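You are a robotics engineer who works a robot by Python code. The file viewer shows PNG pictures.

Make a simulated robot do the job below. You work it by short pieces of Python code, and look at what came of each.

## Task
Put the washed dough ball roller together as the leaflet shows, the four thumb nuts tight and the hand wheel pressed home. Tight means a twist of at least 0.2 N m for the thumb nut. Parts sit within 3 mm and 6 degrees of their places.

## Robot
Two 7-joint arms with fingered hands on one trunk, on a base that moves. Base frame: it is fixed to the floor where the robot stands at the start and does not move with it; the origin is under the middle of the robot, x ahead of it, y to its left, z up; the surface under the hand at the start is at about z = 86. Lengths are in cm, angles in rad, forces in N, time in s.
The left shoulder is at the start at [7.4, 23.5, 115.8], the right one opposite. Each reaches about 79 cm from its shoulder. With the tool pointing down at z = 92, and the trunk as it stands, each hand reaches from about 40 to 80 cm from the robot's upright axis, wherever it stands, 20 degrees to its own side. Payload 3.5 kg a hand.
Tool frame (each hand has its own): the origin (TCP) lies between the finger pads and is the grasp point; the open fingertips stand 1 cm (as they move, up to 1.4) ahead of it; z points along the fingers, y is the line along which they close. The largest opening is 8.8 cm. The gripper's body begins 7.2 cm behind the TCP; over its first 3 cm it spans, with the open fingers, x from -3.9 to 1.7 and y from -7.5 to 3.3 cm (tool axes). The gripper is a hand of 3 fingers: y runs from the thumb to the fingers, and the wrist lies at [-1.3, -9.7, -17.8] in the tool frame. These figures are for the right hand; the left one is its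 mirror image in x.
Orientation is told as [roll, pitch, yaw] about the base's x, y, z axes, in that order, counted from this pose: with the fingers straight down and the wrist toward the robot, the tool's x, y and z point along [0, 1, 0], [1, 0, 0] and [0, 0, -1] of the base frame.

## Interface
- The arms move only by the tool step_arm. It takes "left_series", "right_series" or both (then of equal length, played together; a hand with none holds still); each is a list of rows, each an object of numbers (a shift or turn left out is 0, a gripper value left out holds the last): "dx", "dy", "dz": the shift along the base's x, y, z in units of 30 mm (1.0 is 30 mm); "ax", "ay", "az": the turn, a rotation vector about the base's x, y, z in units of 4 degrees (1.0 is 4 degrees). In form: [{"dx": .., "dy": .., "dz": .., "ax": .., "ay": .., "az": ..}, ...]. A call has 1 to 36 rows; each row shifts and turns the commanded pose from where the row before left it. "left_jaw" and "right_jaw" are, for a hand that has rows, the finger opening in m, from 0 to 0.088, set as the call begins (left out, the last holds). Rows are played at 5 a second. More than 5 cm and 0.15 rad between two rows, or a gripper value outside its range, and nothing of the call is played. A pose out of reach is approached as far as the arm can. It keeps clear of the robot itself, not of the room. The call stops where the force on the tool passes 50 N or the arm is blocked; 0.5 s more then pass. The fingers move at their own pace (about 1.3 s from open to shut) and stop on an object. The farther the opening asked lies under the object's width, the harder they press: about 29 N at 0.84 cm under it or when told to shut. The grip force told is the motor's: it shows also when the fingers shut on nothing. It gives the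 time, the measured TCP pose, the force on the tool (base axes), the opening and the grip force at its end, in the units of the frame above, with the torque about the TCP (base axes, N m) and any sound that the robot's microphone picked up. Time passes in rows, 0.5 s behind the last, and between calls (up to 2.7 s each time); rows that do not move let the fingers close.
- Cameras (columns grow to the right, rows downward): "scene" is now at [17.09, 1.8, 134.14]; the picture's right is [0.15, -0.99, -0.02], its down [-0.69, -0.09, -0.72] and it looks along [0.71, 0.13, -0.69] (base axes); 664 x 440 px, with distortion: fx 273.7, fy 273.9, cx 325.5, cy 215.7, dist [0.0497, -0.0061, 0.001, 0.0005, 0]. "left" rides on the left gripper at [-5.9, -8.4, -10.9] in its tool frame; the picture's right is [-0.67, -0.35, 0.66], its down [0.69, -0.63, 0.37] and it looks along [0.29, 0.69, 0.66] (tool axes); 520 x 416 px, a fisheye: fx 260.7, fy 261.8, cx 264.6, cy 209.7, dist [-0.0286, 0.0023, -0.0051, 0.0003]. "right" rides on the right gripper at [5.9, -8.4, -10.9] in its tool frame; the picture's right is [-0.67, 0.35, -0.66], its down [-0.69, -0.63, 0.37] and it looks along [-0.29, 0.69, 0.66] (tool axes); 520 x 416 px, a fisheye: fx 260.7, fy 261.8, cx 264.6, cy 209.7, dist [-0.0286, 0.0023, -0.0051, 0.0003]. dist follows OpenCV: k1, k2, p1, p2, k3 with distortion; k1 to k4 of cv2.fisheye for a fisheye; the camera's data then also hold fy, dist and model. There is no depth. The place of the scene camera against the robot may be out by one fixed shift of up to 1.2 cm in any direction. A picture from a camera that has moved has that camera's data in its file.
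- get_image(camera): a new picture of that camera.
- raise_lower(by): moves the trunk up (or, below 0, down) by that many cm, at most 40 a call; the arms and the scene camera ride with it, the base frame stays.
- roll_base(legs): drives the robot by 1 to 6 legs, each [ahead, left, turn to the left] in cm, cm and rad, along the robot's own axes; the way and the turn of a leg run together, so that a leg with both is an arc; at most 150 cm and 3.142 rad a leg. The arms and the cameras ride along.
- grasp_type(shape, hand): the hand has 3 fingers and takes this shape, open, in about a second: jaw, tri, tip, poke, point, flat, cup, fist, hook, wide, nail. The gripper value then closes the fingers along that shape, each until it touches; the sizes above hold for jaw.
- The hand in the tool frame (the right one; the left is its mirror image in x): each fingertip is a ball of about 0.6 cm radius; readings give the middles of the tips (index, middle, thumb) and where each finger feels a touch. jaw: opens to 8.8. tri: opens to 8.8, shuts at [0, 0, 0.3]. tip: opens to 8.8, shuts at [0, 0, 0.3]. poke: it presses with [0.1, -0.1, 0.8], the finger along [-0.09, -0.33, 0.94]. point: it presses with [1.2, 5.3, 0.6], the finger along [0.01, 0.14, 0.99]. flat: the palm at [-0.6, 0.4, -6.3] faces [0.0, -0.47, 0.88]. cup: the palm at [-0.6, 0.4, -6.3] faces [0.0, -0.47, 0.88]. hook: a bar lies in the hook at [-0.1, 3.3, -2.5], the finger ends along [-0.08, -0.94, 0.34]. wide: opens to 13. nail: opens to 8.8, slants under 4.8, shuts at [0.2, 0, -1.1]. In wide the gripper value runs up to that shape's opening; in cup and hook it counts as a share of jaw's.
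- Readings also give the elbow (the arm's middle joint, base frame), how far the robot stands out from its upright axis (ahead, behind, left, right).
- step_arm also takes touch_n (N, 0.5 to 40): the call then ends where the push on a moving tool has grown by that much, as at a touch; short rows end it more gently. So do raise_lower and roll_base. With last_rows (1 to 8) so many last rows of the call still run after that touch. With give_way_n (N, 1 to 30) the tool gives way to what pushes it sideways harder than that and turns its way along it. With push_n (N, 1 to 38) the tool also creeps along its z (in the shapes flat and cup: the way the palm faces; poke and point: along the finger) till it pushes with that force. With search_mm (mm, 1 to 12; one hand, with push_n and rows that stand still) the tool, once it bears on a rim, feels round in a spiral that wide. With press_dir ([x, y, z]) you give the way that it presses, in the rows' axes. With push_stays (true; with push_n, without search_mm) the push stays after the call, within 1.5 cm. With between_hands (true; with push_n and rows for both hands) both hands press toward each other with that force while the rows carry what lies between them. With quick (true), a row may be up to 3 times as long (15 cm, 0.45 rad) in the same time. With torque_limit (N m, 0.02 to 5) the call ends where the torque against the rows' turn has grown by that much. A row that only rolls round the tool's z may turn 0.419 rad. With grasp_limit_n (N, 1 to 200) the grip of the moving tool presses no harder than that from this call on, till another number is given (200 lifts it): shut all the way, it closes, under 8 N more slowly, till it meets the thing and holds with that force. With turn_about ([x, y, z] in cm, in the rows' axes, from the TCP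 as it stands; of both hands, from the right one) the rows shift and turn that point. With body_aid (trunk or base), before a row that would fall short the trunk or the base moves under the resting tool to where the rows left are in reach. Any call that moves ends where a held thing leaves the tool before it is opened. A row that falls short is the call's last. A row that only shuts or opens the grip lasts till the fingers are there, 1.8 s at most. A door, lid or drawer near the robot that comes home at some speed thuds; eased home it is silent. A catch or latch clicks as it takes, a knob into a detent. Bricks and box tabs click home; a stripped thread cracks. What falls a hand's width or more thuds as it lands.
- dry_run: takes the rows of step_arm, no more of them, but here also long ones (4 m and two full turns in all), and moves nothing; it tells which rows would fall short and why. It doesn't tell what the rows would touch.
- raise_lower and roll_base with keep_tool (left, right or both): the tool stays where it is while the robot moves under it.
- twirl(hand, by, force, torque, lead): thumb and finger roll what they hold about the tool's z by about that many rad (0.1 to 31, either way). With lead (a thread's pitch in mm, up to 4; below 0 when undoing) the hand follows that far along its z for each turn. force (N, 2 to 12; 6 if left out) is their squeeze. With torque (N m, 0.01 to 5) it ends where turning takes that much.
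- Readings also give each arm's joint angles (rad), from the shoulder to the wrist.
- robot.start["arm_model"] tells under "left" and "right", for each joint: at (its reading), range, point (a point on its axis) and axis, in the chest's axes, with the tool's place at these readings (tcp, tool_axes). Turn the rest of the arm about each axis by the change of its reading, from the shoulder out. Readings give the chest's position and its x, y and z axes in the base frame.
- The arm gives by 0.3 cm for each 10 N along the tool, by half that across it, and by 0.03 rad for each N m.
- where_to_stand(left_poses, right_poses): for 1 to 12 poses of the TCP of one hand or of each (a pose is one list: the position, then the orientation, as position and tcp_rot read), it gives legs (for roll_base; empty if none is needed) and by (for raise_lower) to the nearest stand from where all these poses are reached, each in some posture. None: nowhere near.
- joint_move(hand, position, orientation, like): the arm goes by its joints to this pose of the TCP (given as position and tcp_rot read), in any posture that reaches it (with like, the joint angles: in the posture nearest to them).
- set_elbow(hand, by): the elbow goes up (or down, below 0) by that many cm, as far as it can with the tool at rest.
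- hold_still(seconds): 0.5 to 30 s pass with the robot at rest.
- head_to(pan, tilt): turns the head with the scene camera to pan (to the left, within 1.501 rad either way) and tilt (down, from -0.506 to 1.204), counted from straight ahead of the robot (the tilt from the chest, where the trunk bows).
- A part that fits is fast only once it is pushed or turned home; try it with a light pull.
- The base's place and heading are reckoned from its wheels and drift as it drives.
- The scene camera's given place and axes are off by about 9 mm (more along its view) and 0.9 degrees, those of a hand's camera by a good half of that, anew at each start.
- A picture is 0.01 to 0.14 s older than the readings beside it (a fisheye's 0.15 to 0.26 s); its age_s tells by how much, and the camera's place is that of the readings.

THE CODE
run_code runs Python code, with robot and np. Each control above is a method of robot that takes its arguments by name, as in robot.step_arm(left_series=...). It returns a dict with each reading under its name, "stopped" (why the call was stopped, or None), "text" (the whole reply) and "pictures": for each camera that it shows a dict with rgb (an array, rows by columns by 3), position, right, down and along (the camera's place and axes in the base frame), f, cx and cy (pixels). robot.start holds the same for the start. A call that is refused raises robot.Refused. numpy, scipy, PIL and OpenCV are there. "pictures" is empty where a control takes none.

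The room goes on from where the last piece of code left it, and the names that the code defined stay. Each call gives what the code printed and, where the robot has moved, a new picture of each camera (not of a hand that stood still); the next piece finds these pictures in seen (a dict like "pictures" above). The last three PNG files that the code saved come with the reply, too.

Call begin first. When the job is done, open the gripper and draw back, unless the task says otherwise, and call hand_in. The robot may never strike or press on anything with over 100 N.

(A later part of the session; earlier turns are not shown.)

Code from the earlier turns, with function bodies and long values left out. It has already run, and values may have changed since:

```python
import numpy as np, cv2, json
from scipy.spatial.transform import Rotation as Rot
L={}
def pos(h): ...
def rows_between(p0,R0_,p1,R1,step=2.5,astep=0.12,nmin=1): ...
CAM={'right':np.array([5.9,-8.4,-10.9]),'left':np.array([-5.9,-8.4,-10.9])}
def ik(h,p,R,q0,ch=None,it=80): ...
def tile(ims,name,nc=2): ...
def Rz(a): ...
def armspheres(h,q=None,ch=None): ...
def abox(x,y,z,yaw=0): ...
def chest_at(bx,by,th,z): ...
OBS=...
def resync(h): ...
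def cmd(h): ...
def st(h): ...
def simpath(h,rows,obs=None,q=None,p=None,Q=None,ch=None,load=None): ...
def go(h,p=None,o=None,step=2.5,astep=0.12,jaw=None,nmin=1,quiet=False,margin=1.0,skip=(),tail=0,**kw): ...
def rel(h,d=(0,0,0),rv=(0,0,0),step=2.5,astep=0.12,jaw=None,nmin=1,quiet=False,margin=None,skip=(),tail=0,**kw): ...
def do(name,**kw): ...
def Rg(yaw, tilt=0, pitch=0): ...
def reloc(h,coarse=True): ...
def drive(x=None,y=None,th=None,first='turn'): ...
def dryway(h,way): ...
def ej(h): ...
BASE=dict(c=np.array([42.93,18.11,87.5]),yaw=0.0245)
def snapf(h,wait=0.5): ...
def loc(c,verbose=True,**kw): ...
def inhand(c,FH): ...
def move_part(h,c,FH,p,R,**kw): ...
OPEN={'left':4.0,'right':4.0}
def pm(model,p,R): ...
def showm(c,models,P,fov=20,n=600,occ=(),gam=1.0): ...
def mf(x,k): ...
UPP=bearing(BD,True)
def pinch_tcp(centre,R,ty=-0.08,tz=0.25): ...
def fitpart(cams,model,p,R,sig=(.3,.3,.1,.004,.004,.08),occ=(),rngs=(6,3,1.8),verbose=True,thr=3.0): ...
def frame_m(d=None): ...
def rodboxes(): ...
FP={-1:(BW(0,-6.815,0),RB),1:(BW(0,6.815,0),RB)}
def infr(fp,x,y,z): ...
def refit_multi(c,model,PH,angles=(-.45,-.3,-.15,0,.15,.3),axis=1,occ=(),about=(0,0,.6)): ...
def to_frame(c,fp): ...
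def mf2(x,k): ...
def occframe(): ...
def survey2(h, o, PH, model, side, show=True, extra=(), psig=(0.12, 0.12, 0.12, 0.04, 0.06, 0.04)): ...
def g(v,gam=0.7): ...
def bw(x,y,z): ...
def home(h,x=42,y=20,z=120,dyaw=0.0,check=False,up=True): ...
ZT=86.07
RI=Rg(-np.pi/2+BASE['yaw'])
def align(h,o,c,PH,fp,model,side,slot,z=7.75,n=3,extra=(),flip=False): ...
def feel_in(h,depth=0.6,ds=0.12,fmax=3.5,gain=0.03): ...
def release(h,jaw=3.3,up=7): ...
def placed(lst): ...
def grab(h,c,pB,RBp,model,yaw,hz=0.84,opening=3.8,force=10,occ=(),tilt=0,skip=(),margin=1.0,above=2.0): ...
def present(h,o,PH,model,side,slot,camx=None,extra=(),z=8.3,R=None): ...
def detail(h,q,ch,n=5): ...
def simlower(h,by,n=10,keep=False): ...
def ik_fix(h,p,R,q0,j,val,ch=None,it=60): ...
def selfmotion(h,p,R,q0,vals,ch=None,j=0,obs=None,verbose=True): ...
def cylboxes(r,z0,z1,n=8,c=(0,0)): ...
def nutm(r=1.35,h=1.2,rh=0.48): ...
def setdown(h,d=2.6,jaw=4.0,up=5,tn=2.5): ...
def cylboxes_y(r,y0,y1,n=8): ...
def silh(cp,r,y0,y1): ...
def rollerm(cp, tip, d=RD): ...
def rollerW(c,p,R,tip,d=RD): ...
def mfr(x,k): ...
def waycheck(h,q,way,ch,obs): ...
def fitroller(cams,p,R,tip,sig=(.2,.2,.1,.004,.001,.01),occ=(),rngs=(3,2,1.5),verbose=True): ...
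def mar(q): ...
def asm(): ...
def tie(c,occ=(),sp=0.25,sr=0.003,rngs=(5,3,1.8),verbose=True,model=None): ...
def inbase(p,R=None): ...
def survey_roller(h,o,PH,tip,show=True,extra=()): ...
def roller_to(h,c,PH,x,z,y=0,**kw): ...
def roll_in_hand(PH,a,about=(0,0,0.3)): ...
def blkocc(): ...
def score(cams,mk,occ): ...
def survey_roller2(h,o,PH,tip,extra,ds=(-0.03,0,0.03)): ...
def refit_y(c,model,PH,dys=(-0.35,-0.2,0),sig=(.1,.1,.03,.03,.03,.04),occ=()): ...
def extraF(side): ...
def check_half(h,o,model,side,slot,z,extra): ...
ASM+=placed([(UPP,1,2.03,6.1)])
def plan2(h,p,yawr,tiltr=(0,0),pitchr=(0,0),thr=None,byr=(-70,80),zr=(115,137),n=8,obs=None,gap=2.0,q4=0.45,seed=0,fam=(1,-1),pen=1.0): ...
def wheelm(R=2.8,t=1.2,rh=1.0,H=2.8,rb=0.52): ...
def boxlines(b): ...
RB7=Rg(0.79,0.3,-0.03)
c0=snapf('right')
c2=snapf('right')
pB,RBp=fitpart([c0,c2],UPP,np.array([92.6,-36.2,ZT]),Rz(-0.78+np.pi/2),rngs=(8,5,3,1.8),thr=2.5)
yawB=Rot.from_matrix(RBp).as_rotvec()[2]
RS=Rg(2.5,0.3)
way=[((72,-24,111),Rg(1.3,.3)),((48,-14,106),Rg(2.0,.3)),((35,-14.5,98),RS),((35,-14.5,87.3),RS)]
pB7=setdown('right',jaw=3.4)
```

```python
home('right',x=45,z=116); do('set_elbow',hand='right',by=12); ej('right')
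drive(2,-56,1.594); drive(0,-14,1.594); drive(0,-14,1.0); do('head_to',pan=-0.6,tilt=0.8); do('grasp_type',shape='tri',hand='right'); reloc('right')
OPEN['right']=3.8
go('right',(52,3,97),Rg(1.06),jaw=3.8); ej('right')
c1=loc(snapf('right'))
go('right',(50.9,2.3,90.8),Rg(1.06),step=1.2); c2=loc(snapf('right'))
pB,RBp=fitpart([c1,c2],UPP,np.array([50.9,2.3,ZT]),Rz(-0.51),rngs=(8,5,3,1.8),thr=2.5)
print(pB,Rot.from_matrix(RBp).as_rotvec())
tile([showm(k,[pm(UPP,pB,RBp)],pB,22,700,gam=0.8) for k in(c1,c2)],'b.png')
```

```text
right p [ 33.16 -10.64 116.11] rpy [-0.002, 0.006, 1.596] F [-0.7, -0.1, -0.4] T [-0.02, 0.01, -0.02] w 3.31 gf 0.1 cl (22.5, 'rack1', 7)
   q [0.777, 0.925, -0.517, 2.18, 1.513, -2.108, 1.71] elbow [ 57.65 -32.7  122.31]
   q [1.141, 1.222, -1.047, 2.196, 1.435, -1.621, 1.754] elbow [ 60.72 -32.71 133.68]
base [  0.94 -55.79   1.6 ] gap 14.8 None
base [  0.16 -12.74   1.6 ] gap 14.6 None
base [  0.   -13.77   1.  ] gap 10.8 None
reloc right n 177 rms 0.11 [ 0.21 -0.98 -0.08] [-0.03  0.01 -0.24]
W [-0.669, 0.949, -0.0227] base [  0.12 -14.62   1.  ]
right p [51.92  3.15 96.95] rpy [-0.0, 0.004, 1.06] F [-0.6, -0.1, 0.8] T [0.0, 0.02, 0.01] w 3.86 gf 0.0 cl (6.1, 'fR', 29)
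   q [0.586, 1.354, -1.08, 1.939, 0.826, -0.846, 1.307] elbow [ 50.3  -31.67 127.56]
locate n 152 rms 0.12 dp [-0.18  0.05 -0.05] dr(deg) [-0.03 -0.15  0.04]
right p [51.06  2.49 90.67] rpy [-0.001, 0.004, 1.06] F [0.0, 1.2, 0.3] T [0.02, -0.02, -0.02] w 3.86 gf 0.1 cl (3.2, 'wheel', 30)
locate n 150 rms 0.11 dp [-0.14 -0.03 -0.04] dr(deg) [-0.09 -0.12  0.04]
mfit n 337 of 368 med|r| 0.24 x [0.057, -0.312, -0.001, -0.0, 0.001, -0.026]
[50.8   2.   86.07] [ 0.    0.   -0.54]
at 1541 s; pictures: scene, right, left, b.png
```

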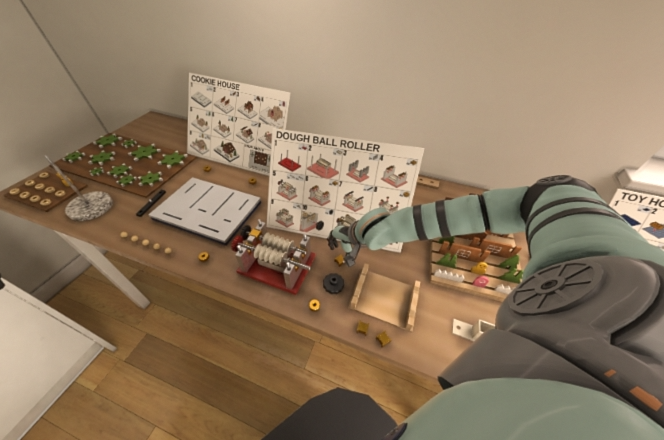

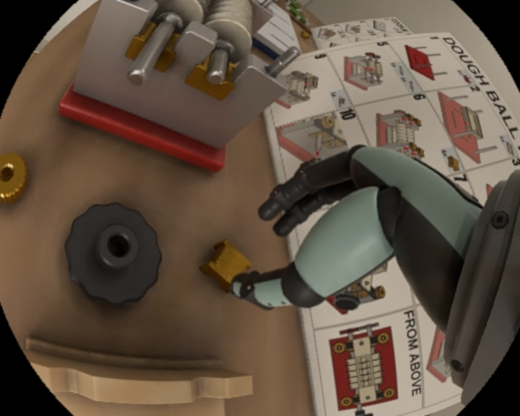

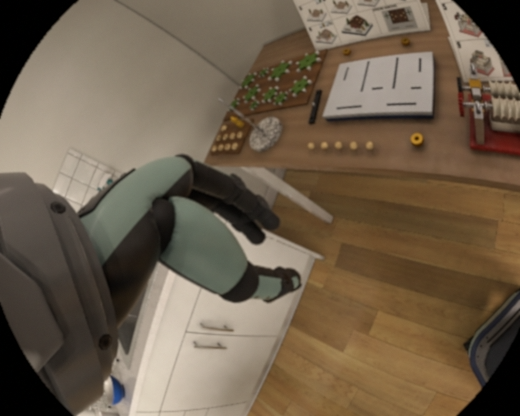

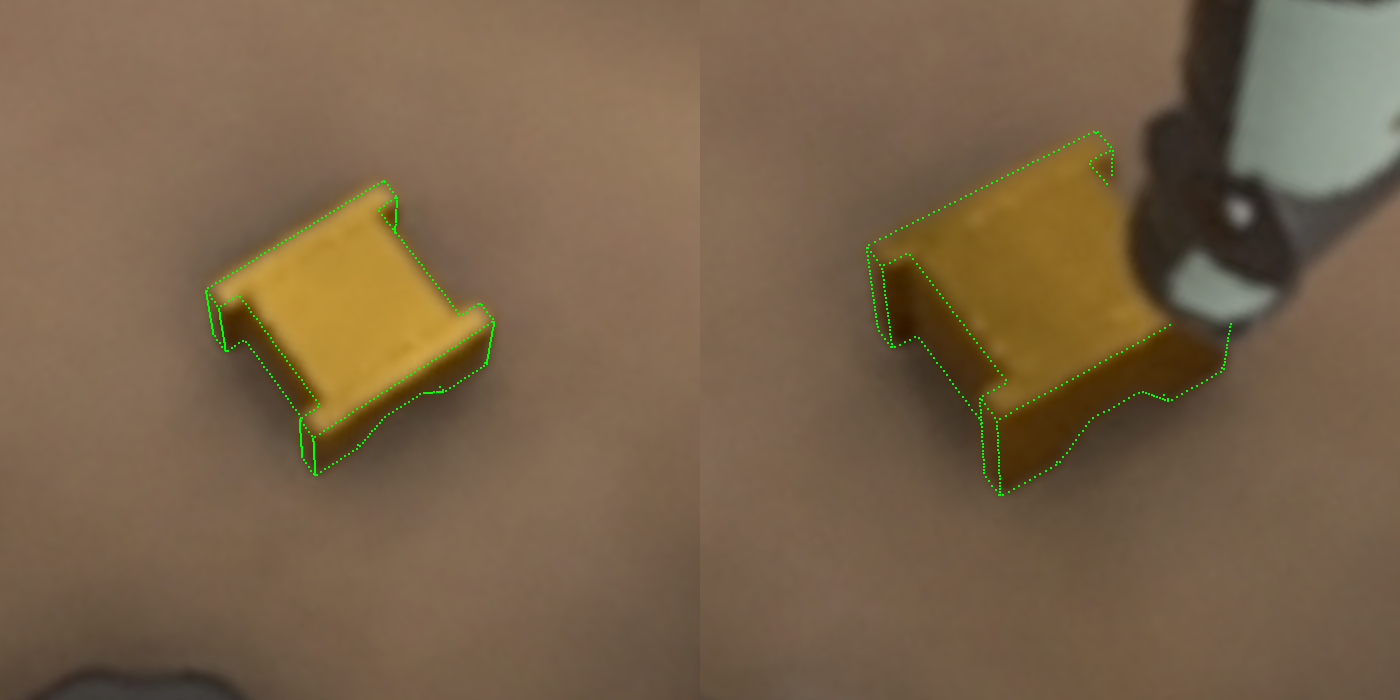

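```python
def present(h,o,PH,model,side,slot,extra=(),z=8.6,R=None):
    R=(RI if h=='left' else Rg(np.pi/2+BASE['yaw'])) if R is None else R
    p=infr(FP[side],slot,0,13.2); go(h,p+[0,0,4],R,quiet=True); go(h,p,R,quiet=True)
    Ro=Rg(-0.1 if o=='right' else 0.1,0,0.25); cp=infr(FP[side],-21,0,15.8); po=cp-Ro@CAM[o]
    if np.linalg.norm(pos(o)-po)>3: OPEN[o]=2; go(o,po+[-4,0,8],Ro,jaw=2,quiet=True); go(o,po,Ro,step=1.5)
    c=loc(snapf(h),verbose=False)
    Q=FP[side][1]@(Rz(np.pi) if (FP[side][1].T@inhand(c,PH)[1])[0,0]<0 else np.eye(3))
    move_part(h,c,PH,infr(FP[side],slot,0,z),Q,step=0.6,margin=0.0)
    return survey2(h,o,PH,model,side,extra=extra)
yawB=Rot.from_matrix(RBp).as_rotvec()[2]+np.pi/2
PHr=grab('right',c2,pB,RBp,UPP,yawB,hz=1.03)
rel('right',(0,0,3),step=0.5,quiet=True)
c=snapf('right'); PHr=refit_y(c,UPP,PHr,dys=(-0.25,-0.1,0.05))
showm(c,[pm(UPP,*inhand(c,PHr))],inhand(c,PHr)[0],25,700,gam=.7).save('b.png')
rel('right',(0,0,12),quiet=True)
eF=extraF(-1)
c,PHr,fp=present('right','left',PHr,UPP,-1,2.03,extra=eF)
```

```text
right p [50.96  2.07 87.39] rpy [0.003, -0.003, 1.034] F [-0.2, -0.7, -0.2] T [0.01, 0.0, -0.03] w 3.86 gf 0.0 cl (2.4, 'wheel', 28)
right p [50.95  2.12 87.37] rpy [0.003, -0.003, 1.034] F [0.01, 0.02, -0.15] T [0.02, -0.04, -0.02] w 1.93 gf 10.3 cl (2.4, 'wheel', 28)
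   tips [[0.57, 1.5, 0.3], [-0.65, 1.51, 0.39], [0.02, -1.66, 0.28]] ['right_touch: [[0.73, 1.11, 0.3], [-0.66, 1.14, 0.23], [-0.03, -1.28, 0.16]]']
mfit n 108 of 123 med|r| 0.37 x [0.009, -0.108, -0.001, -0.0, 0.002, -0.002]
PH [-0.05 -0.1   1.34]
refit 4.98 [-0.03 -0.13  1.34]
left p [32.48 17.87 94.61] rpy [0.003, -0.25, 0.101] F [-0.1, 0.5, 0.4] T [-0.01, -0.01, -0.03] w 1.93 gf 0.1 cl (4.0, 'mrollers', 29)
right p [45.36 11.62 97.48] rpy [-0.007, -0.009, 1.597] F [-0.1, -0.2, -0.8] T [0.04, -0.02, 0.01] w 1.94 gf 10.0 cl (1.7, 'mrollers', 29)
   part in frame [ 2.1  -0.    8.69] [-0.002, -0.029, -0.027] PH [ 0.03 -0.15  1.32] F [-0.36, 0.12, -0.59]
at 1561 s; pictures: scene, right, left, b.png, a.png
```

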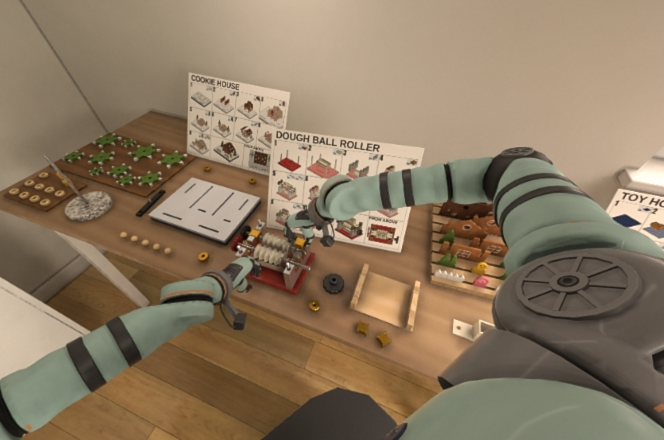

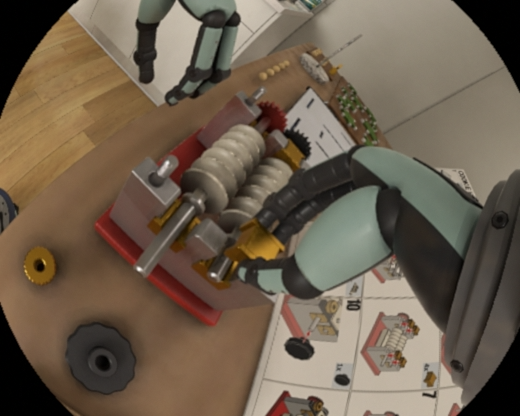

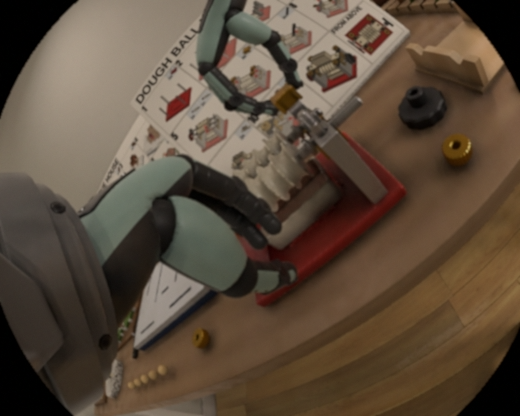

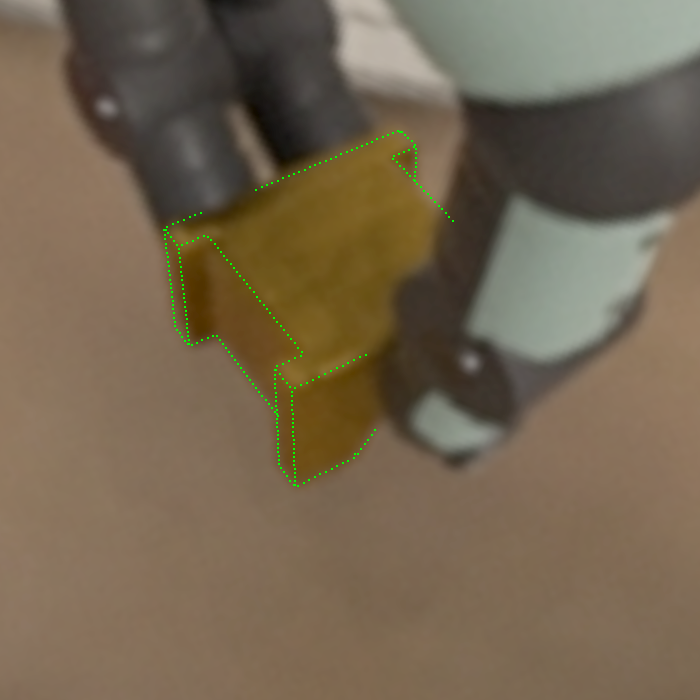

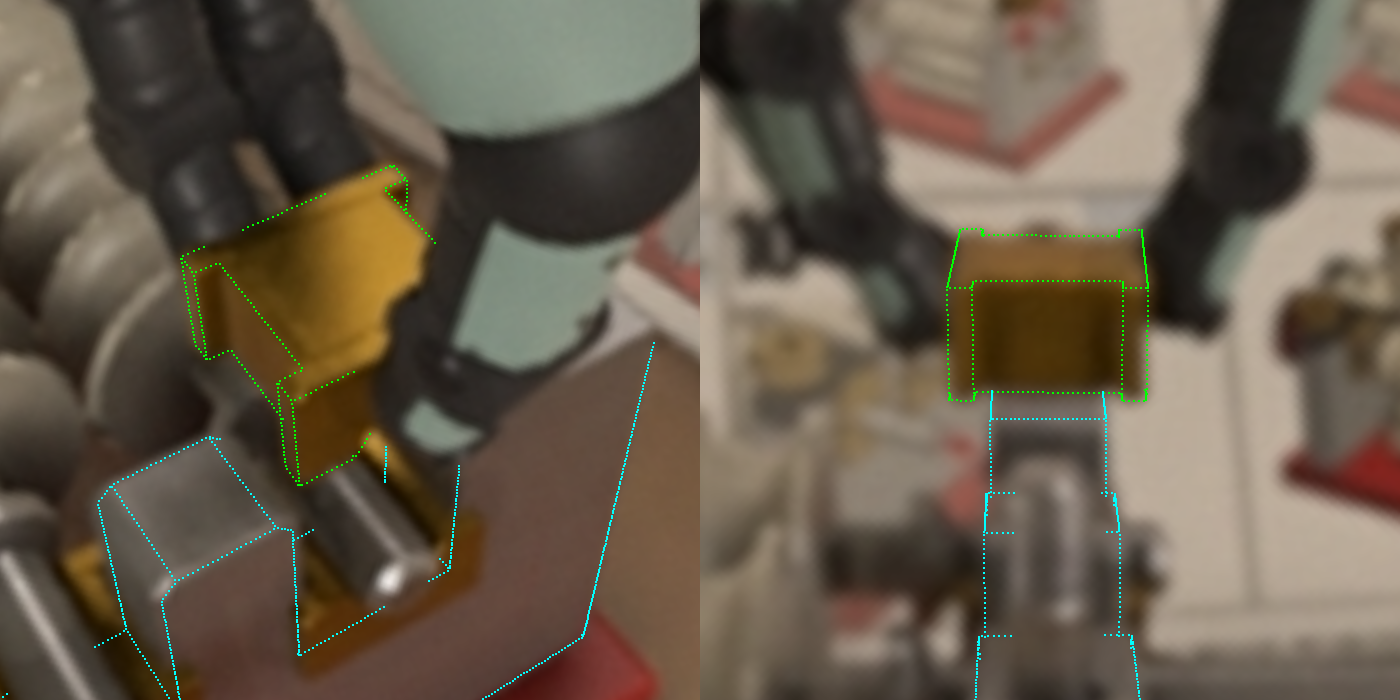

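```python
survey2.__defaults__=(True,(),(.12,.12,.12,.015,.02,.015))
def put_upper(h,o,c,PH,fp,side,slot,eF,zrel=6.5):
    c,PH,fp=align(h,o,c,PH,fp,UPP,side,slot,n=2,extra=eF)
    ok=feel_in(h)
    c,PH,fp=survey2(h,o,PH,UPP,side,extra=eF); z=(fp[1].T@(inhand(c,PH)[0]-fp[0]))[2]
    if not ok: return c,PH,fp,False
    r=rel(h,(0,0,zrel-z),step=0.06,touch_n=2.5)
    c,PH,fp=survey2(h,o,PH,UPP,side,extra=eF); z=(fp[1].T@(inhand(c,PH)[0]-fp[0]))[2]
    if z>6.95: return c,PH,fp,False
    if r['stopped']: rel(h,(0,0,0.12),quiet=True)
    release(h,jaw=2.85,up=5); check_half(h,o,UPP,side,slot,6.08,eF)
    return c,PH,fp,True
c,PHr,fp,ok=put_upper('right','left',c,PHr,fp,-1,2.03,eF); print(ok)
```

```text
part in frame [ 1.87 -0.06  7.7 ] [-0.0, -0.008, 0.009] PH [ 0.01 -0.14  1.35] F [-0.07, -0.03, -0.88]
   part in frame [1.95 0.04 7.74] [-0.006, 0.005, 0.011] PH [ 0.01 -0.16  1.28] F [0.05, 0.03, -0.25]
  d 0.12 dF [-0.08 -0.08 -0.05]
  d 0.24 dF [ 0.24 -0.14  0.12]
  d 0.36 dF [-0.1  -0.52  0.79]
  d 0.48 dF [-0.17 -1.13  1.78]
  d 0.60 dF [-0.08 -0.34 -0.22]
   part in frame [ 2.01 -0.01  7.24] [-0.008, 0.005, 0.006] PH [ 0.03 -0.18  1.3 ] F [-0.07, -0.53, -0.66]
  >> stopped in row 12 (right hand): the force on the tool changed by as much as was asked; the commanded pose now lies on the row's line, as far along as the tool got
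right p [45.35 11.43 95.37] rpy [0.027, -0.007, 1.623] F [0.2, -0.3, 0.2] T [0.04, -0.02, 0.0] w 1.95 gf 10.4 cl (-0.3, 'mrollers', 29)
   part in frame [ 1.99 -0.01  6.71] [-0.011, 0.004, 0.013] PH [ 0.04 -0.16  1.29] F [-0.12, 0.17, -0.03]
right p [ 45.26  11.52 100.43] rpy [0.027, -0.005, 1.623] F [0.1, -0.2, 0.1] T [0.0, 0.04, -0.02] w 2.87 gf 0.0 cl (4.0, 'FR', 29)
seated at [2.   0.03 6.17] [-0.009, -0.007, -0.004]
True
at 1584 s; pictures: scene, right, a.png
```

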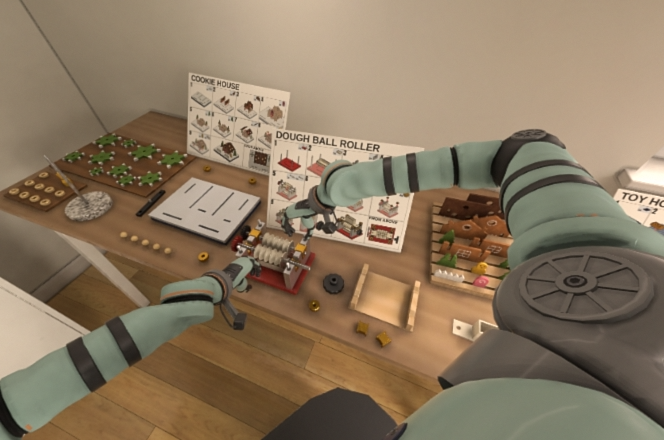

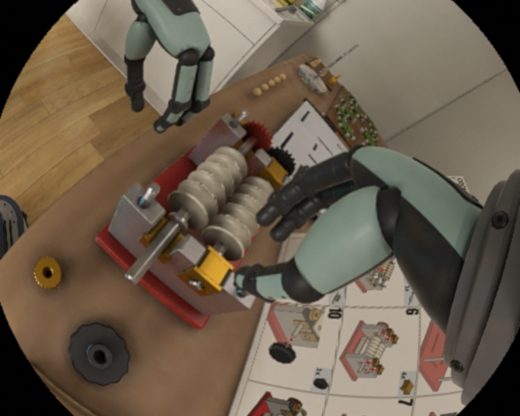

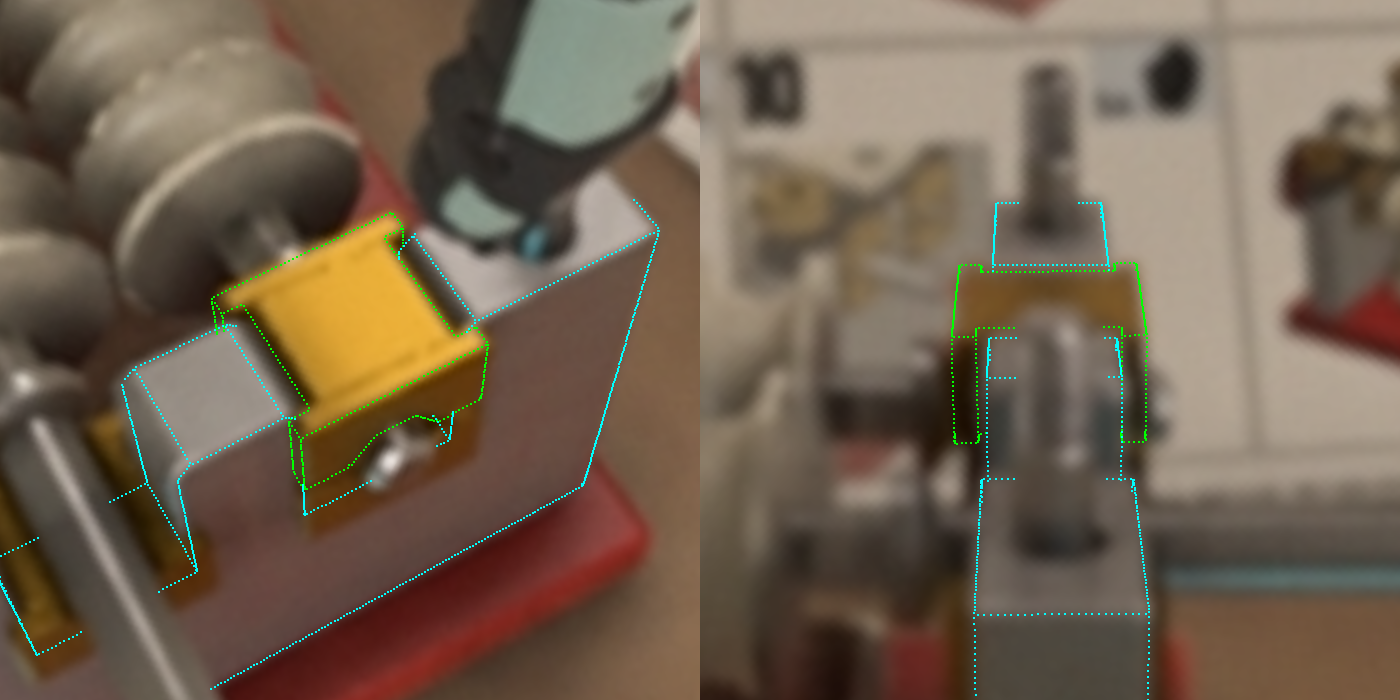

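```python
ASM+=placed([(UPP,-1,2.02,6.12)])
rel('right',(0,0,4),quiet=True)
dryway('right',[((38,-6,100),Rg(1.6)),((35.5,-9,91),Rg(1.6)),((35.5,-9,87.3),Rg(1.6))])
dryway('right',[((38,-10,100),Rg(1.3)),((35,-14,91),Rg(0.95)),((35,-14,87.3),Rg(0.95))])
```

```text
7 ['every row is in reach']
   [ 38  -6 100] (7.0, 'FR', 29) err 0.0 q [ 0.36  1.63 -1.07  2.44  0.61 -0.63  1.05]
   [35.5 -9.  91. ] (2.6, 'post1', 29) err 0.0 q [ 0.1   1.41 -1.08  2.28  0.23 -0.61  1.12]
   [35.5 -9.  87.3] (1.7, 'post1', 27) err 0.0 q [ 0.08  1.31 -1.09  2.16  0.16 -0.56  1.1 ]
7 ['every row is in reach']
   [ 38 -10 100] (7.0, 'FR', 29) err 0.043 q [-0.52  0.9   0.    2.48  1.   -1.24  0.59]
   [ 35 -14  91] (4.5, 'rfloor', 29) err 0.005 q [-0.74  0.43 -0.12  2.37  0.43 -1.09  0.58]
   [ 35.  -14.   87.3] (1.7, 'rfloor', 29) err 0.0 q [-0.72  0.41 -0.15  2.23  0.36 -0.96  0.54]
at 1585 s; pictures: scene, right
```

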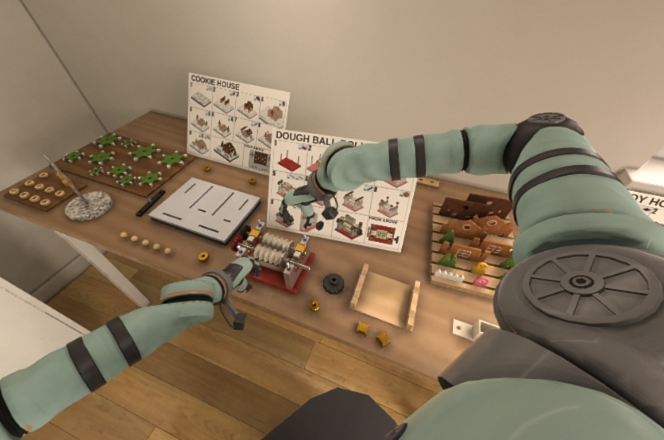

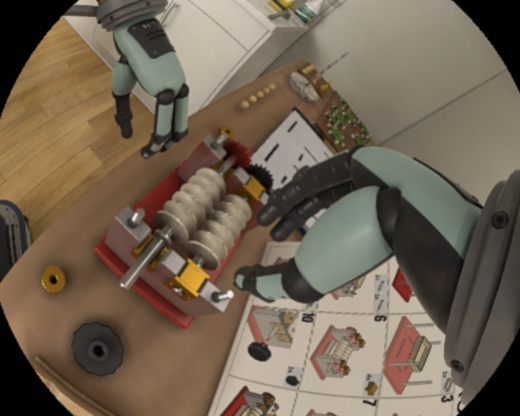

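```python
import inspect
import os
h='right';o='left'
print(L['base'],pos('left'),pos('right'))
go(h,(38,-6,100),Rg(1.6),quiet=True,jaw=3.8); OPEN[h]=3.8
go(h,(35.5,-9,97),Rg(1.6)); c1=loc(snapf(h)); ej(h)
go(h,(35.5,-9,90.8),Rg(1.6),step=1.5); c2=loc(snapf(h)); ej(h)
pB,RBp=fitpart([c1,c2],UPP,np.array([35.5,-9,ZT]),Rz(0),rngs=(8,5,3,1.8))
print(pB,Rot.from_matrix(RBp).as_rotvec())
tile([showm(c,[pm(UPP,pB,RBp)],pB,25,700,gam=.7) for c in (c1,c2)],'a.png')
```

```text
[  0.12 -14.62   1.  ] [32.48 17.88 94.61] [ 45.23  11.41 104.57]
right p [35.52 -8.92 97.06] rpy [0.003, -0.005, 1.594] F [0.9, 0.3, 0.1] T [0.03, -0.02, 0.01] w 3.77 gf 0.1 cl (7.3, 'post1', 29)
locate n 78 rms 0.06 dp [-0.06  0.15 -0.07] dr(deg) [-0.1   0.    0.07]
   q [0.131, 1.569, -1.011, 2.452, 0.354, -0.651, 1.155] elbow [ 47.61 -40.02 130.97]
right p [35.6  -8.83 90.85] rpy [-0.002, -0.007, 1.603] F [-0.4, 0.0, 0.2] T [0.01, 0.01, 0.03] w 3.77 gf 0.0 cl (2.4, 'post1', 29)
locate n 39 rms 0.09 dp [-0.06  0.13  0.01] dr(deg) [-0.13 -0.02  0.1 ]
   q [0.101, 1.4, -1.077, 2.269, 0.215, -0.599, 1.121] elbow [ 47.28 -39.83 125.59]
mfit n 357 of 384 med|r| 0.26 x [-0.284, -0.407, 0.004, -0.0, 0.0, 0.039]
[35.22 -9.41 86.07] [-0.    0.    0.04]
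at 1591 s; pictures: scene, right, a.png
```

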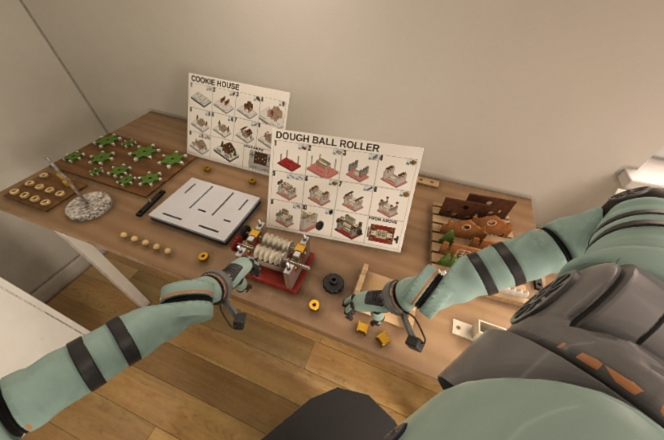

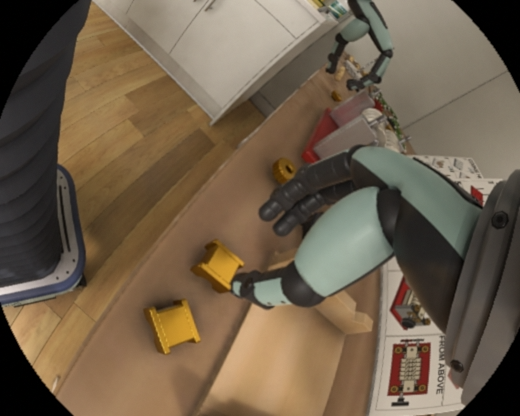

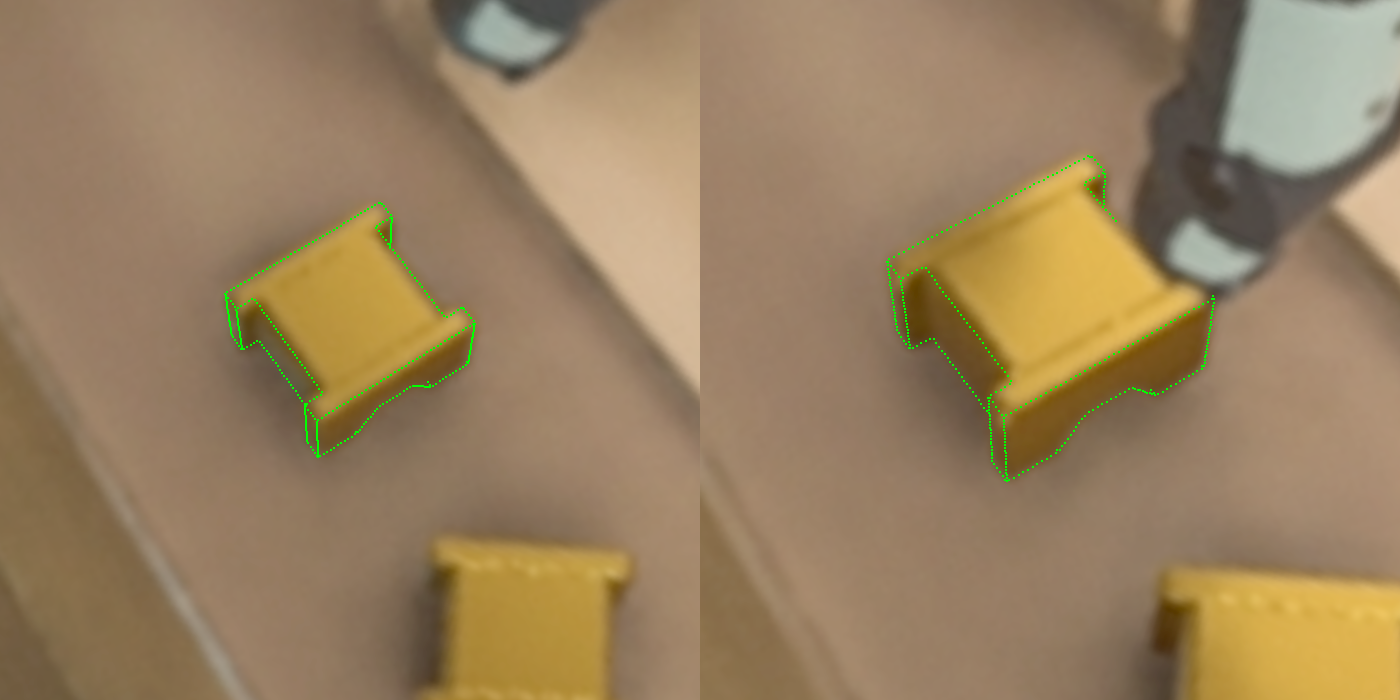

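```python
print(OBS['post1'],OBS['post2'],OBS['rfloor'])
yaw=0.039+np.pi/2
for t,pt in [(0,0),(0,-0.15),(0,0.15)]:
    R=Rg(yaw,t,pt); p=pinch_tcp(pB+[0,0,1.03],R)
    rows=rows_between(*cmd(h),p,R,0.5,0.05); print(t,pt,simpath(h,rows))
S=armspheres(h); print(S[29], pos(h))
```

```text
(array([44.8 , -5.65, 87.9 ]), array([[1., 0., 0.],
       [0., 1., 0.],
       [0., 0., 1.]]), array([6.2 , 0.85, 1.9 ])) (array([ 45.  , -19.05,  87.9 ]), array([[1., 0., 0.],
       [0., 1., 0.],
       [0., 0., 1.]]), array([6.2 , 0.85, 1.9 ])) (array([ 44.85, -12.35,  86.25]), array([[1., 0., 0.],
       [0., 1., 0.],
       [0., 0., 1.]]), array([6.15, 7.55, 0.25]))
0 0 ((2.0, 'post1', 27), np.float64(0.0), array([ 0.07,  1.31, -1.1 ,  2.16,  0.14, -0.55,  1.1 ]))
0 -0.15 ((1.9, 'post1', 27), np.float64(0.001), array([ 0.25,  1.31, -1.22,  2.18,  0.44, -0.73,  1.02]))
0 0.15 ((2.1, 'post1', 27), np.float64(0.0), array([-0.16,  1.26, -0.9 ,  2.11, -0.18, -0.37,  1.17]))
[35.51 -6.36 91.46  1.  ] [35.6  -8.81 90.88]
at 1591 s; pictures: none, as the robot has not moved
```

```python
PH=grab(h,c2,pB,RBp,UPP,yaw=yaw,hz=1.03)
if PH is not None:
    rel(h,(0,0,5),step=0.8); c=snapf(h); PH=refit_y(c,UPP,PH)
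    showm(c,[pm(UPP,*inhand(c,PH))],inhand(c,PH)[0],30,700,gam=.7).save('b.png')
```

```text
right p [35.22 -9.33 87.32] rpy [-0.003, 0.002, 1.604] F [0.9, -0.1, 0.5] T [-0.02, 0.01, 0.0] w 3.77 gf 0.0 cl (1.9, 'post1', 27)
right p [35.24 -9.32 87.32] rpy [-0.004, 0.002, 1.602] F [0.04, -0.17, 0.11] T [0.03, 0.01, 0.0] w 1.98 gf 10.2 cl (1.9, 'post1', 27)
   tips [[0.77, 1.5, 0.33], [-0.76, 1.44, 0.38], [0.01, -1.72, 0.23]] ['right_touch: [[0.68, 1.13, 0.29], [-0.8, 1.04, 0.24], [0.03, -1.18, 0.17]]']
mfit n 108 of 120 med|r| 0.41 x [-0.033, -0.011, -0.003, -0.002, -0.001, -0.018]
PH [-0.02 -0.04  1.26]
right p [35.38 -9.36 92.39] rpy [-0.006, 0.002, 1.602] F [0.3, -0.7, -0.8] T [-0.01, 0.05, -0.02] w 1.98 gf 10.1 cl (3.5, 'post1', 29)
refit 5.57 [ 0.02 -0.09  1.25]
at 1599 s; pictures: scene, right, a.png, b.png
```

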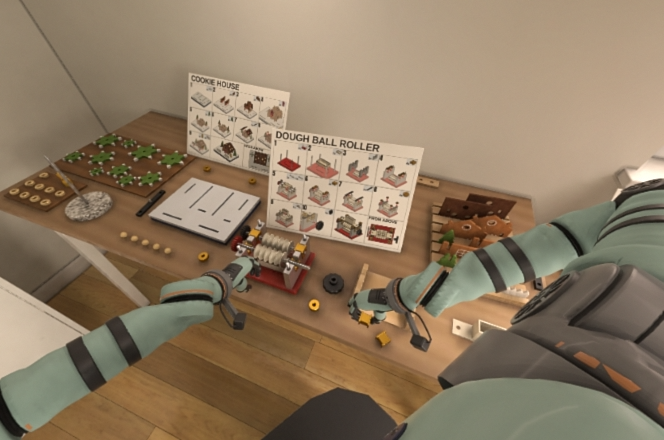

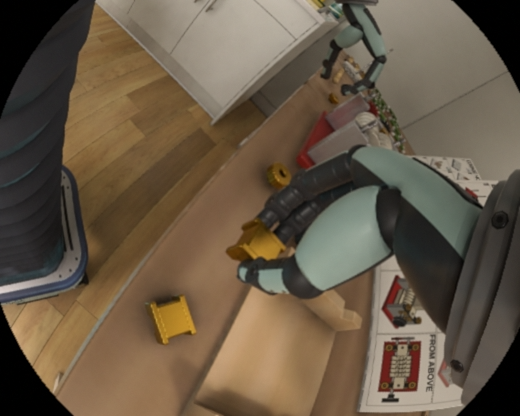

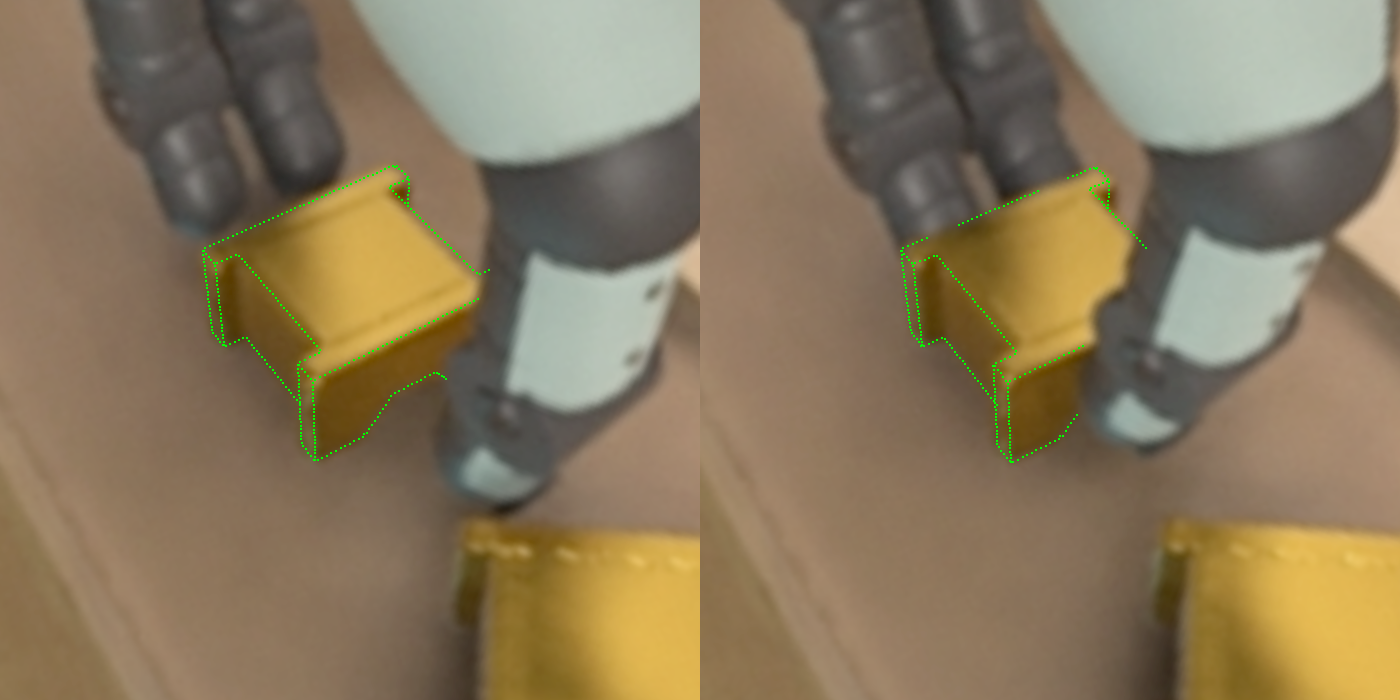

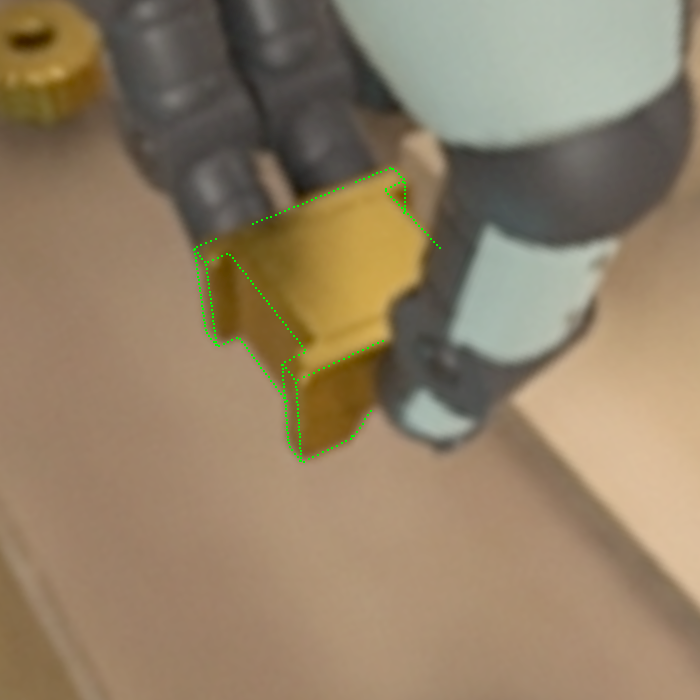

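```python
go(h,(38,-4,100),Rg(1.6),quiet=True); go(h,(40.5,6,104),Rg(1.6),quiet=True)
side,slot=-1,-2.03; eF=extraF(side)
c,PH,fp=present(h,o,PH,UPP,side,slot,extra=eF)
```

```text
right p [41.18 11.27 97.16] rpy [0.004, -0.017, 1.62] F [-0.1, 0.7, -0.1] T [0.0, 0.02, 0.0] w 1.98 gf 10.6 cl (1.6, 'mrollers', 29)
   part in frame [-2.2  -0.11  8.39] [0.005, 0.001, -0.006] PH [ 0.07 -0.1   1.3 ] F [-0.05, -0.06, -0.95]
at 1606 s; pictures: scene, right, a.png
```

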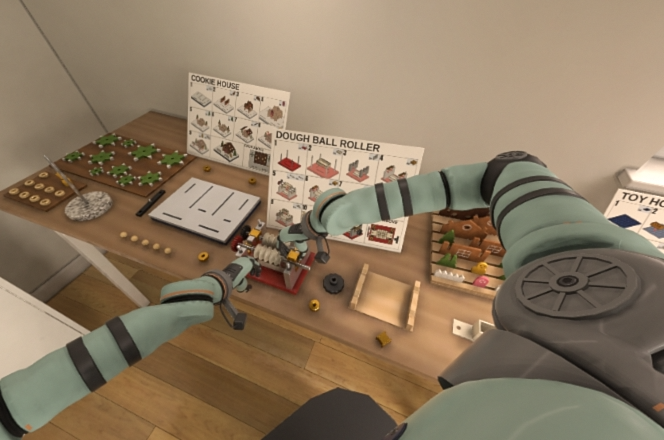

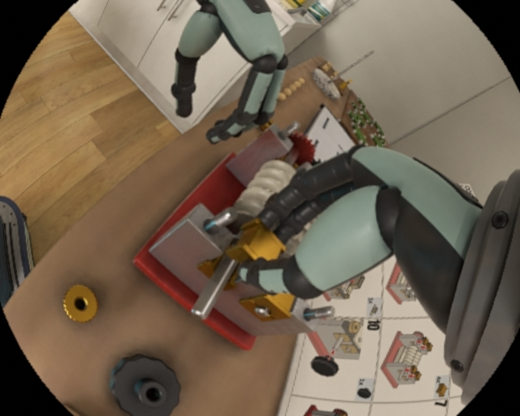

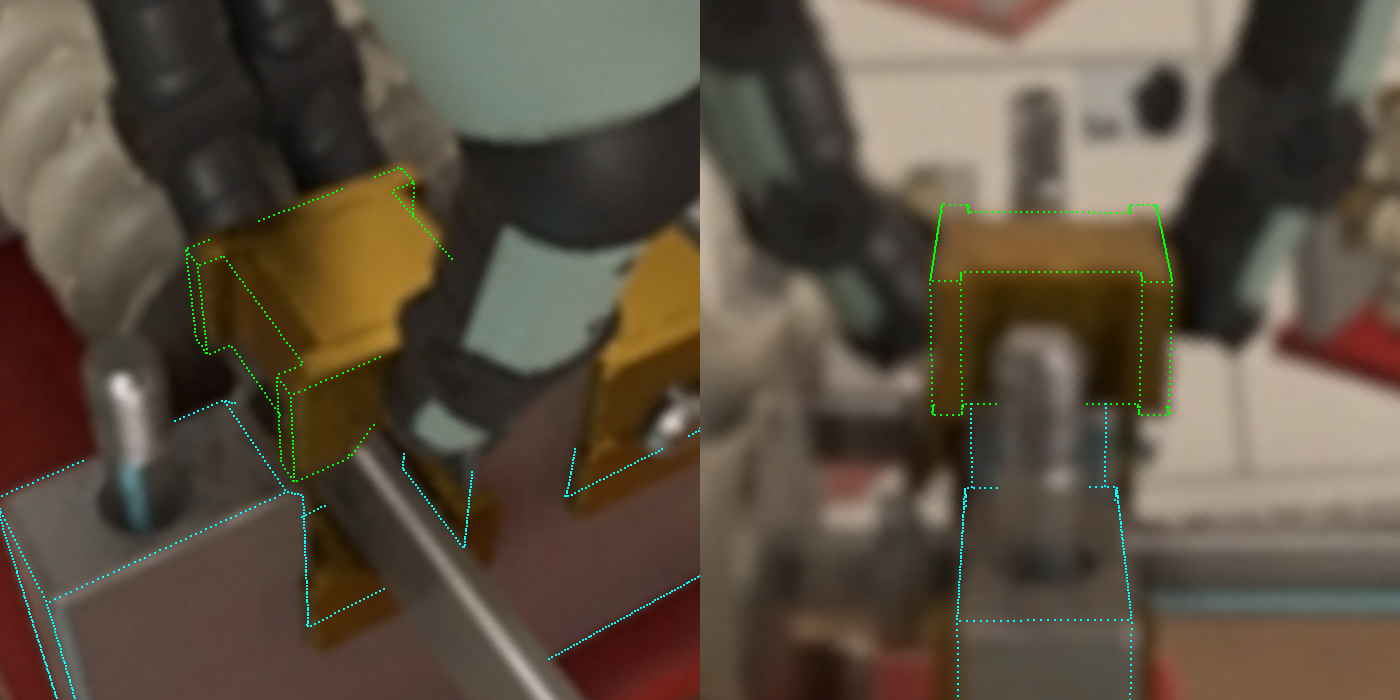

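```python
c,PH,fp,ok=put_upper(h,o,c,PH,fp,side,slot,eF,zrel=6.5); print(ok)
```

```text
part in frame [-1.94  0.07  7.77] [0.006, 0.002, 0.001] PH [ 0.09 -0.11  1.28] F [-0.36, 0.06, -0.62]
   part in frame [-2.06 -0.02  7.8 ] [0.0, -0.006, -0.001] PH [ 0.08 -0.09  1.26] F [0.23, 0.27, -0.49]
  d 0.12 dF [-0.32 -0.05 -0.03]
  d 0.24 dF [ 0.04  0.2  -0.06]
  d 0.36 dF [-0.31  0.25  0.13]
  d 0.48 dF [-1.5  -0.2   1.47]
  d 0.60 dF [-0.34  0.04  0.08]
   part in frame [-2.08 -0.05  7.18] [-0.003, -0.01, -0.007] PH [ 0.08 -0.14  1.28] F [-0.4, 0.39, -0.11]
  >> stopped in row 11 (right hand): the force on the tool changed by as much as was asked; the commanded pose now lies on the row's line, as far along as the tool got
right p [41.43 11.4  95.31] rpy [0.003, -0.009, 1.629] F [-0.3, 0.2, -0.6] T [0.0, -0.01, -0.01] w 1.77 gf 9.9 cl (-0.1, 'mrollers', 29)
   part in frame [-2.03 -0.06  6.76] [-0.001, -0.004, -0.002] PH [ 0.07 -0.12  1.24] F [-0.54, -0.51, 0.42]
right p [ 41.22  11.43 100.32] rpy [0.003, -0.008, 1.629] F [0.0, -0.1, 0.4] T [0.01, 0.0, -0.03] w 2.9 gf 0.0 cl (4.1, 'NR', 29)
seated at [-2.01  0.03  6.14] [-0.003, -0.001, -0.003]
True
at 1629 s; pictures: scene, right, a.png
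```

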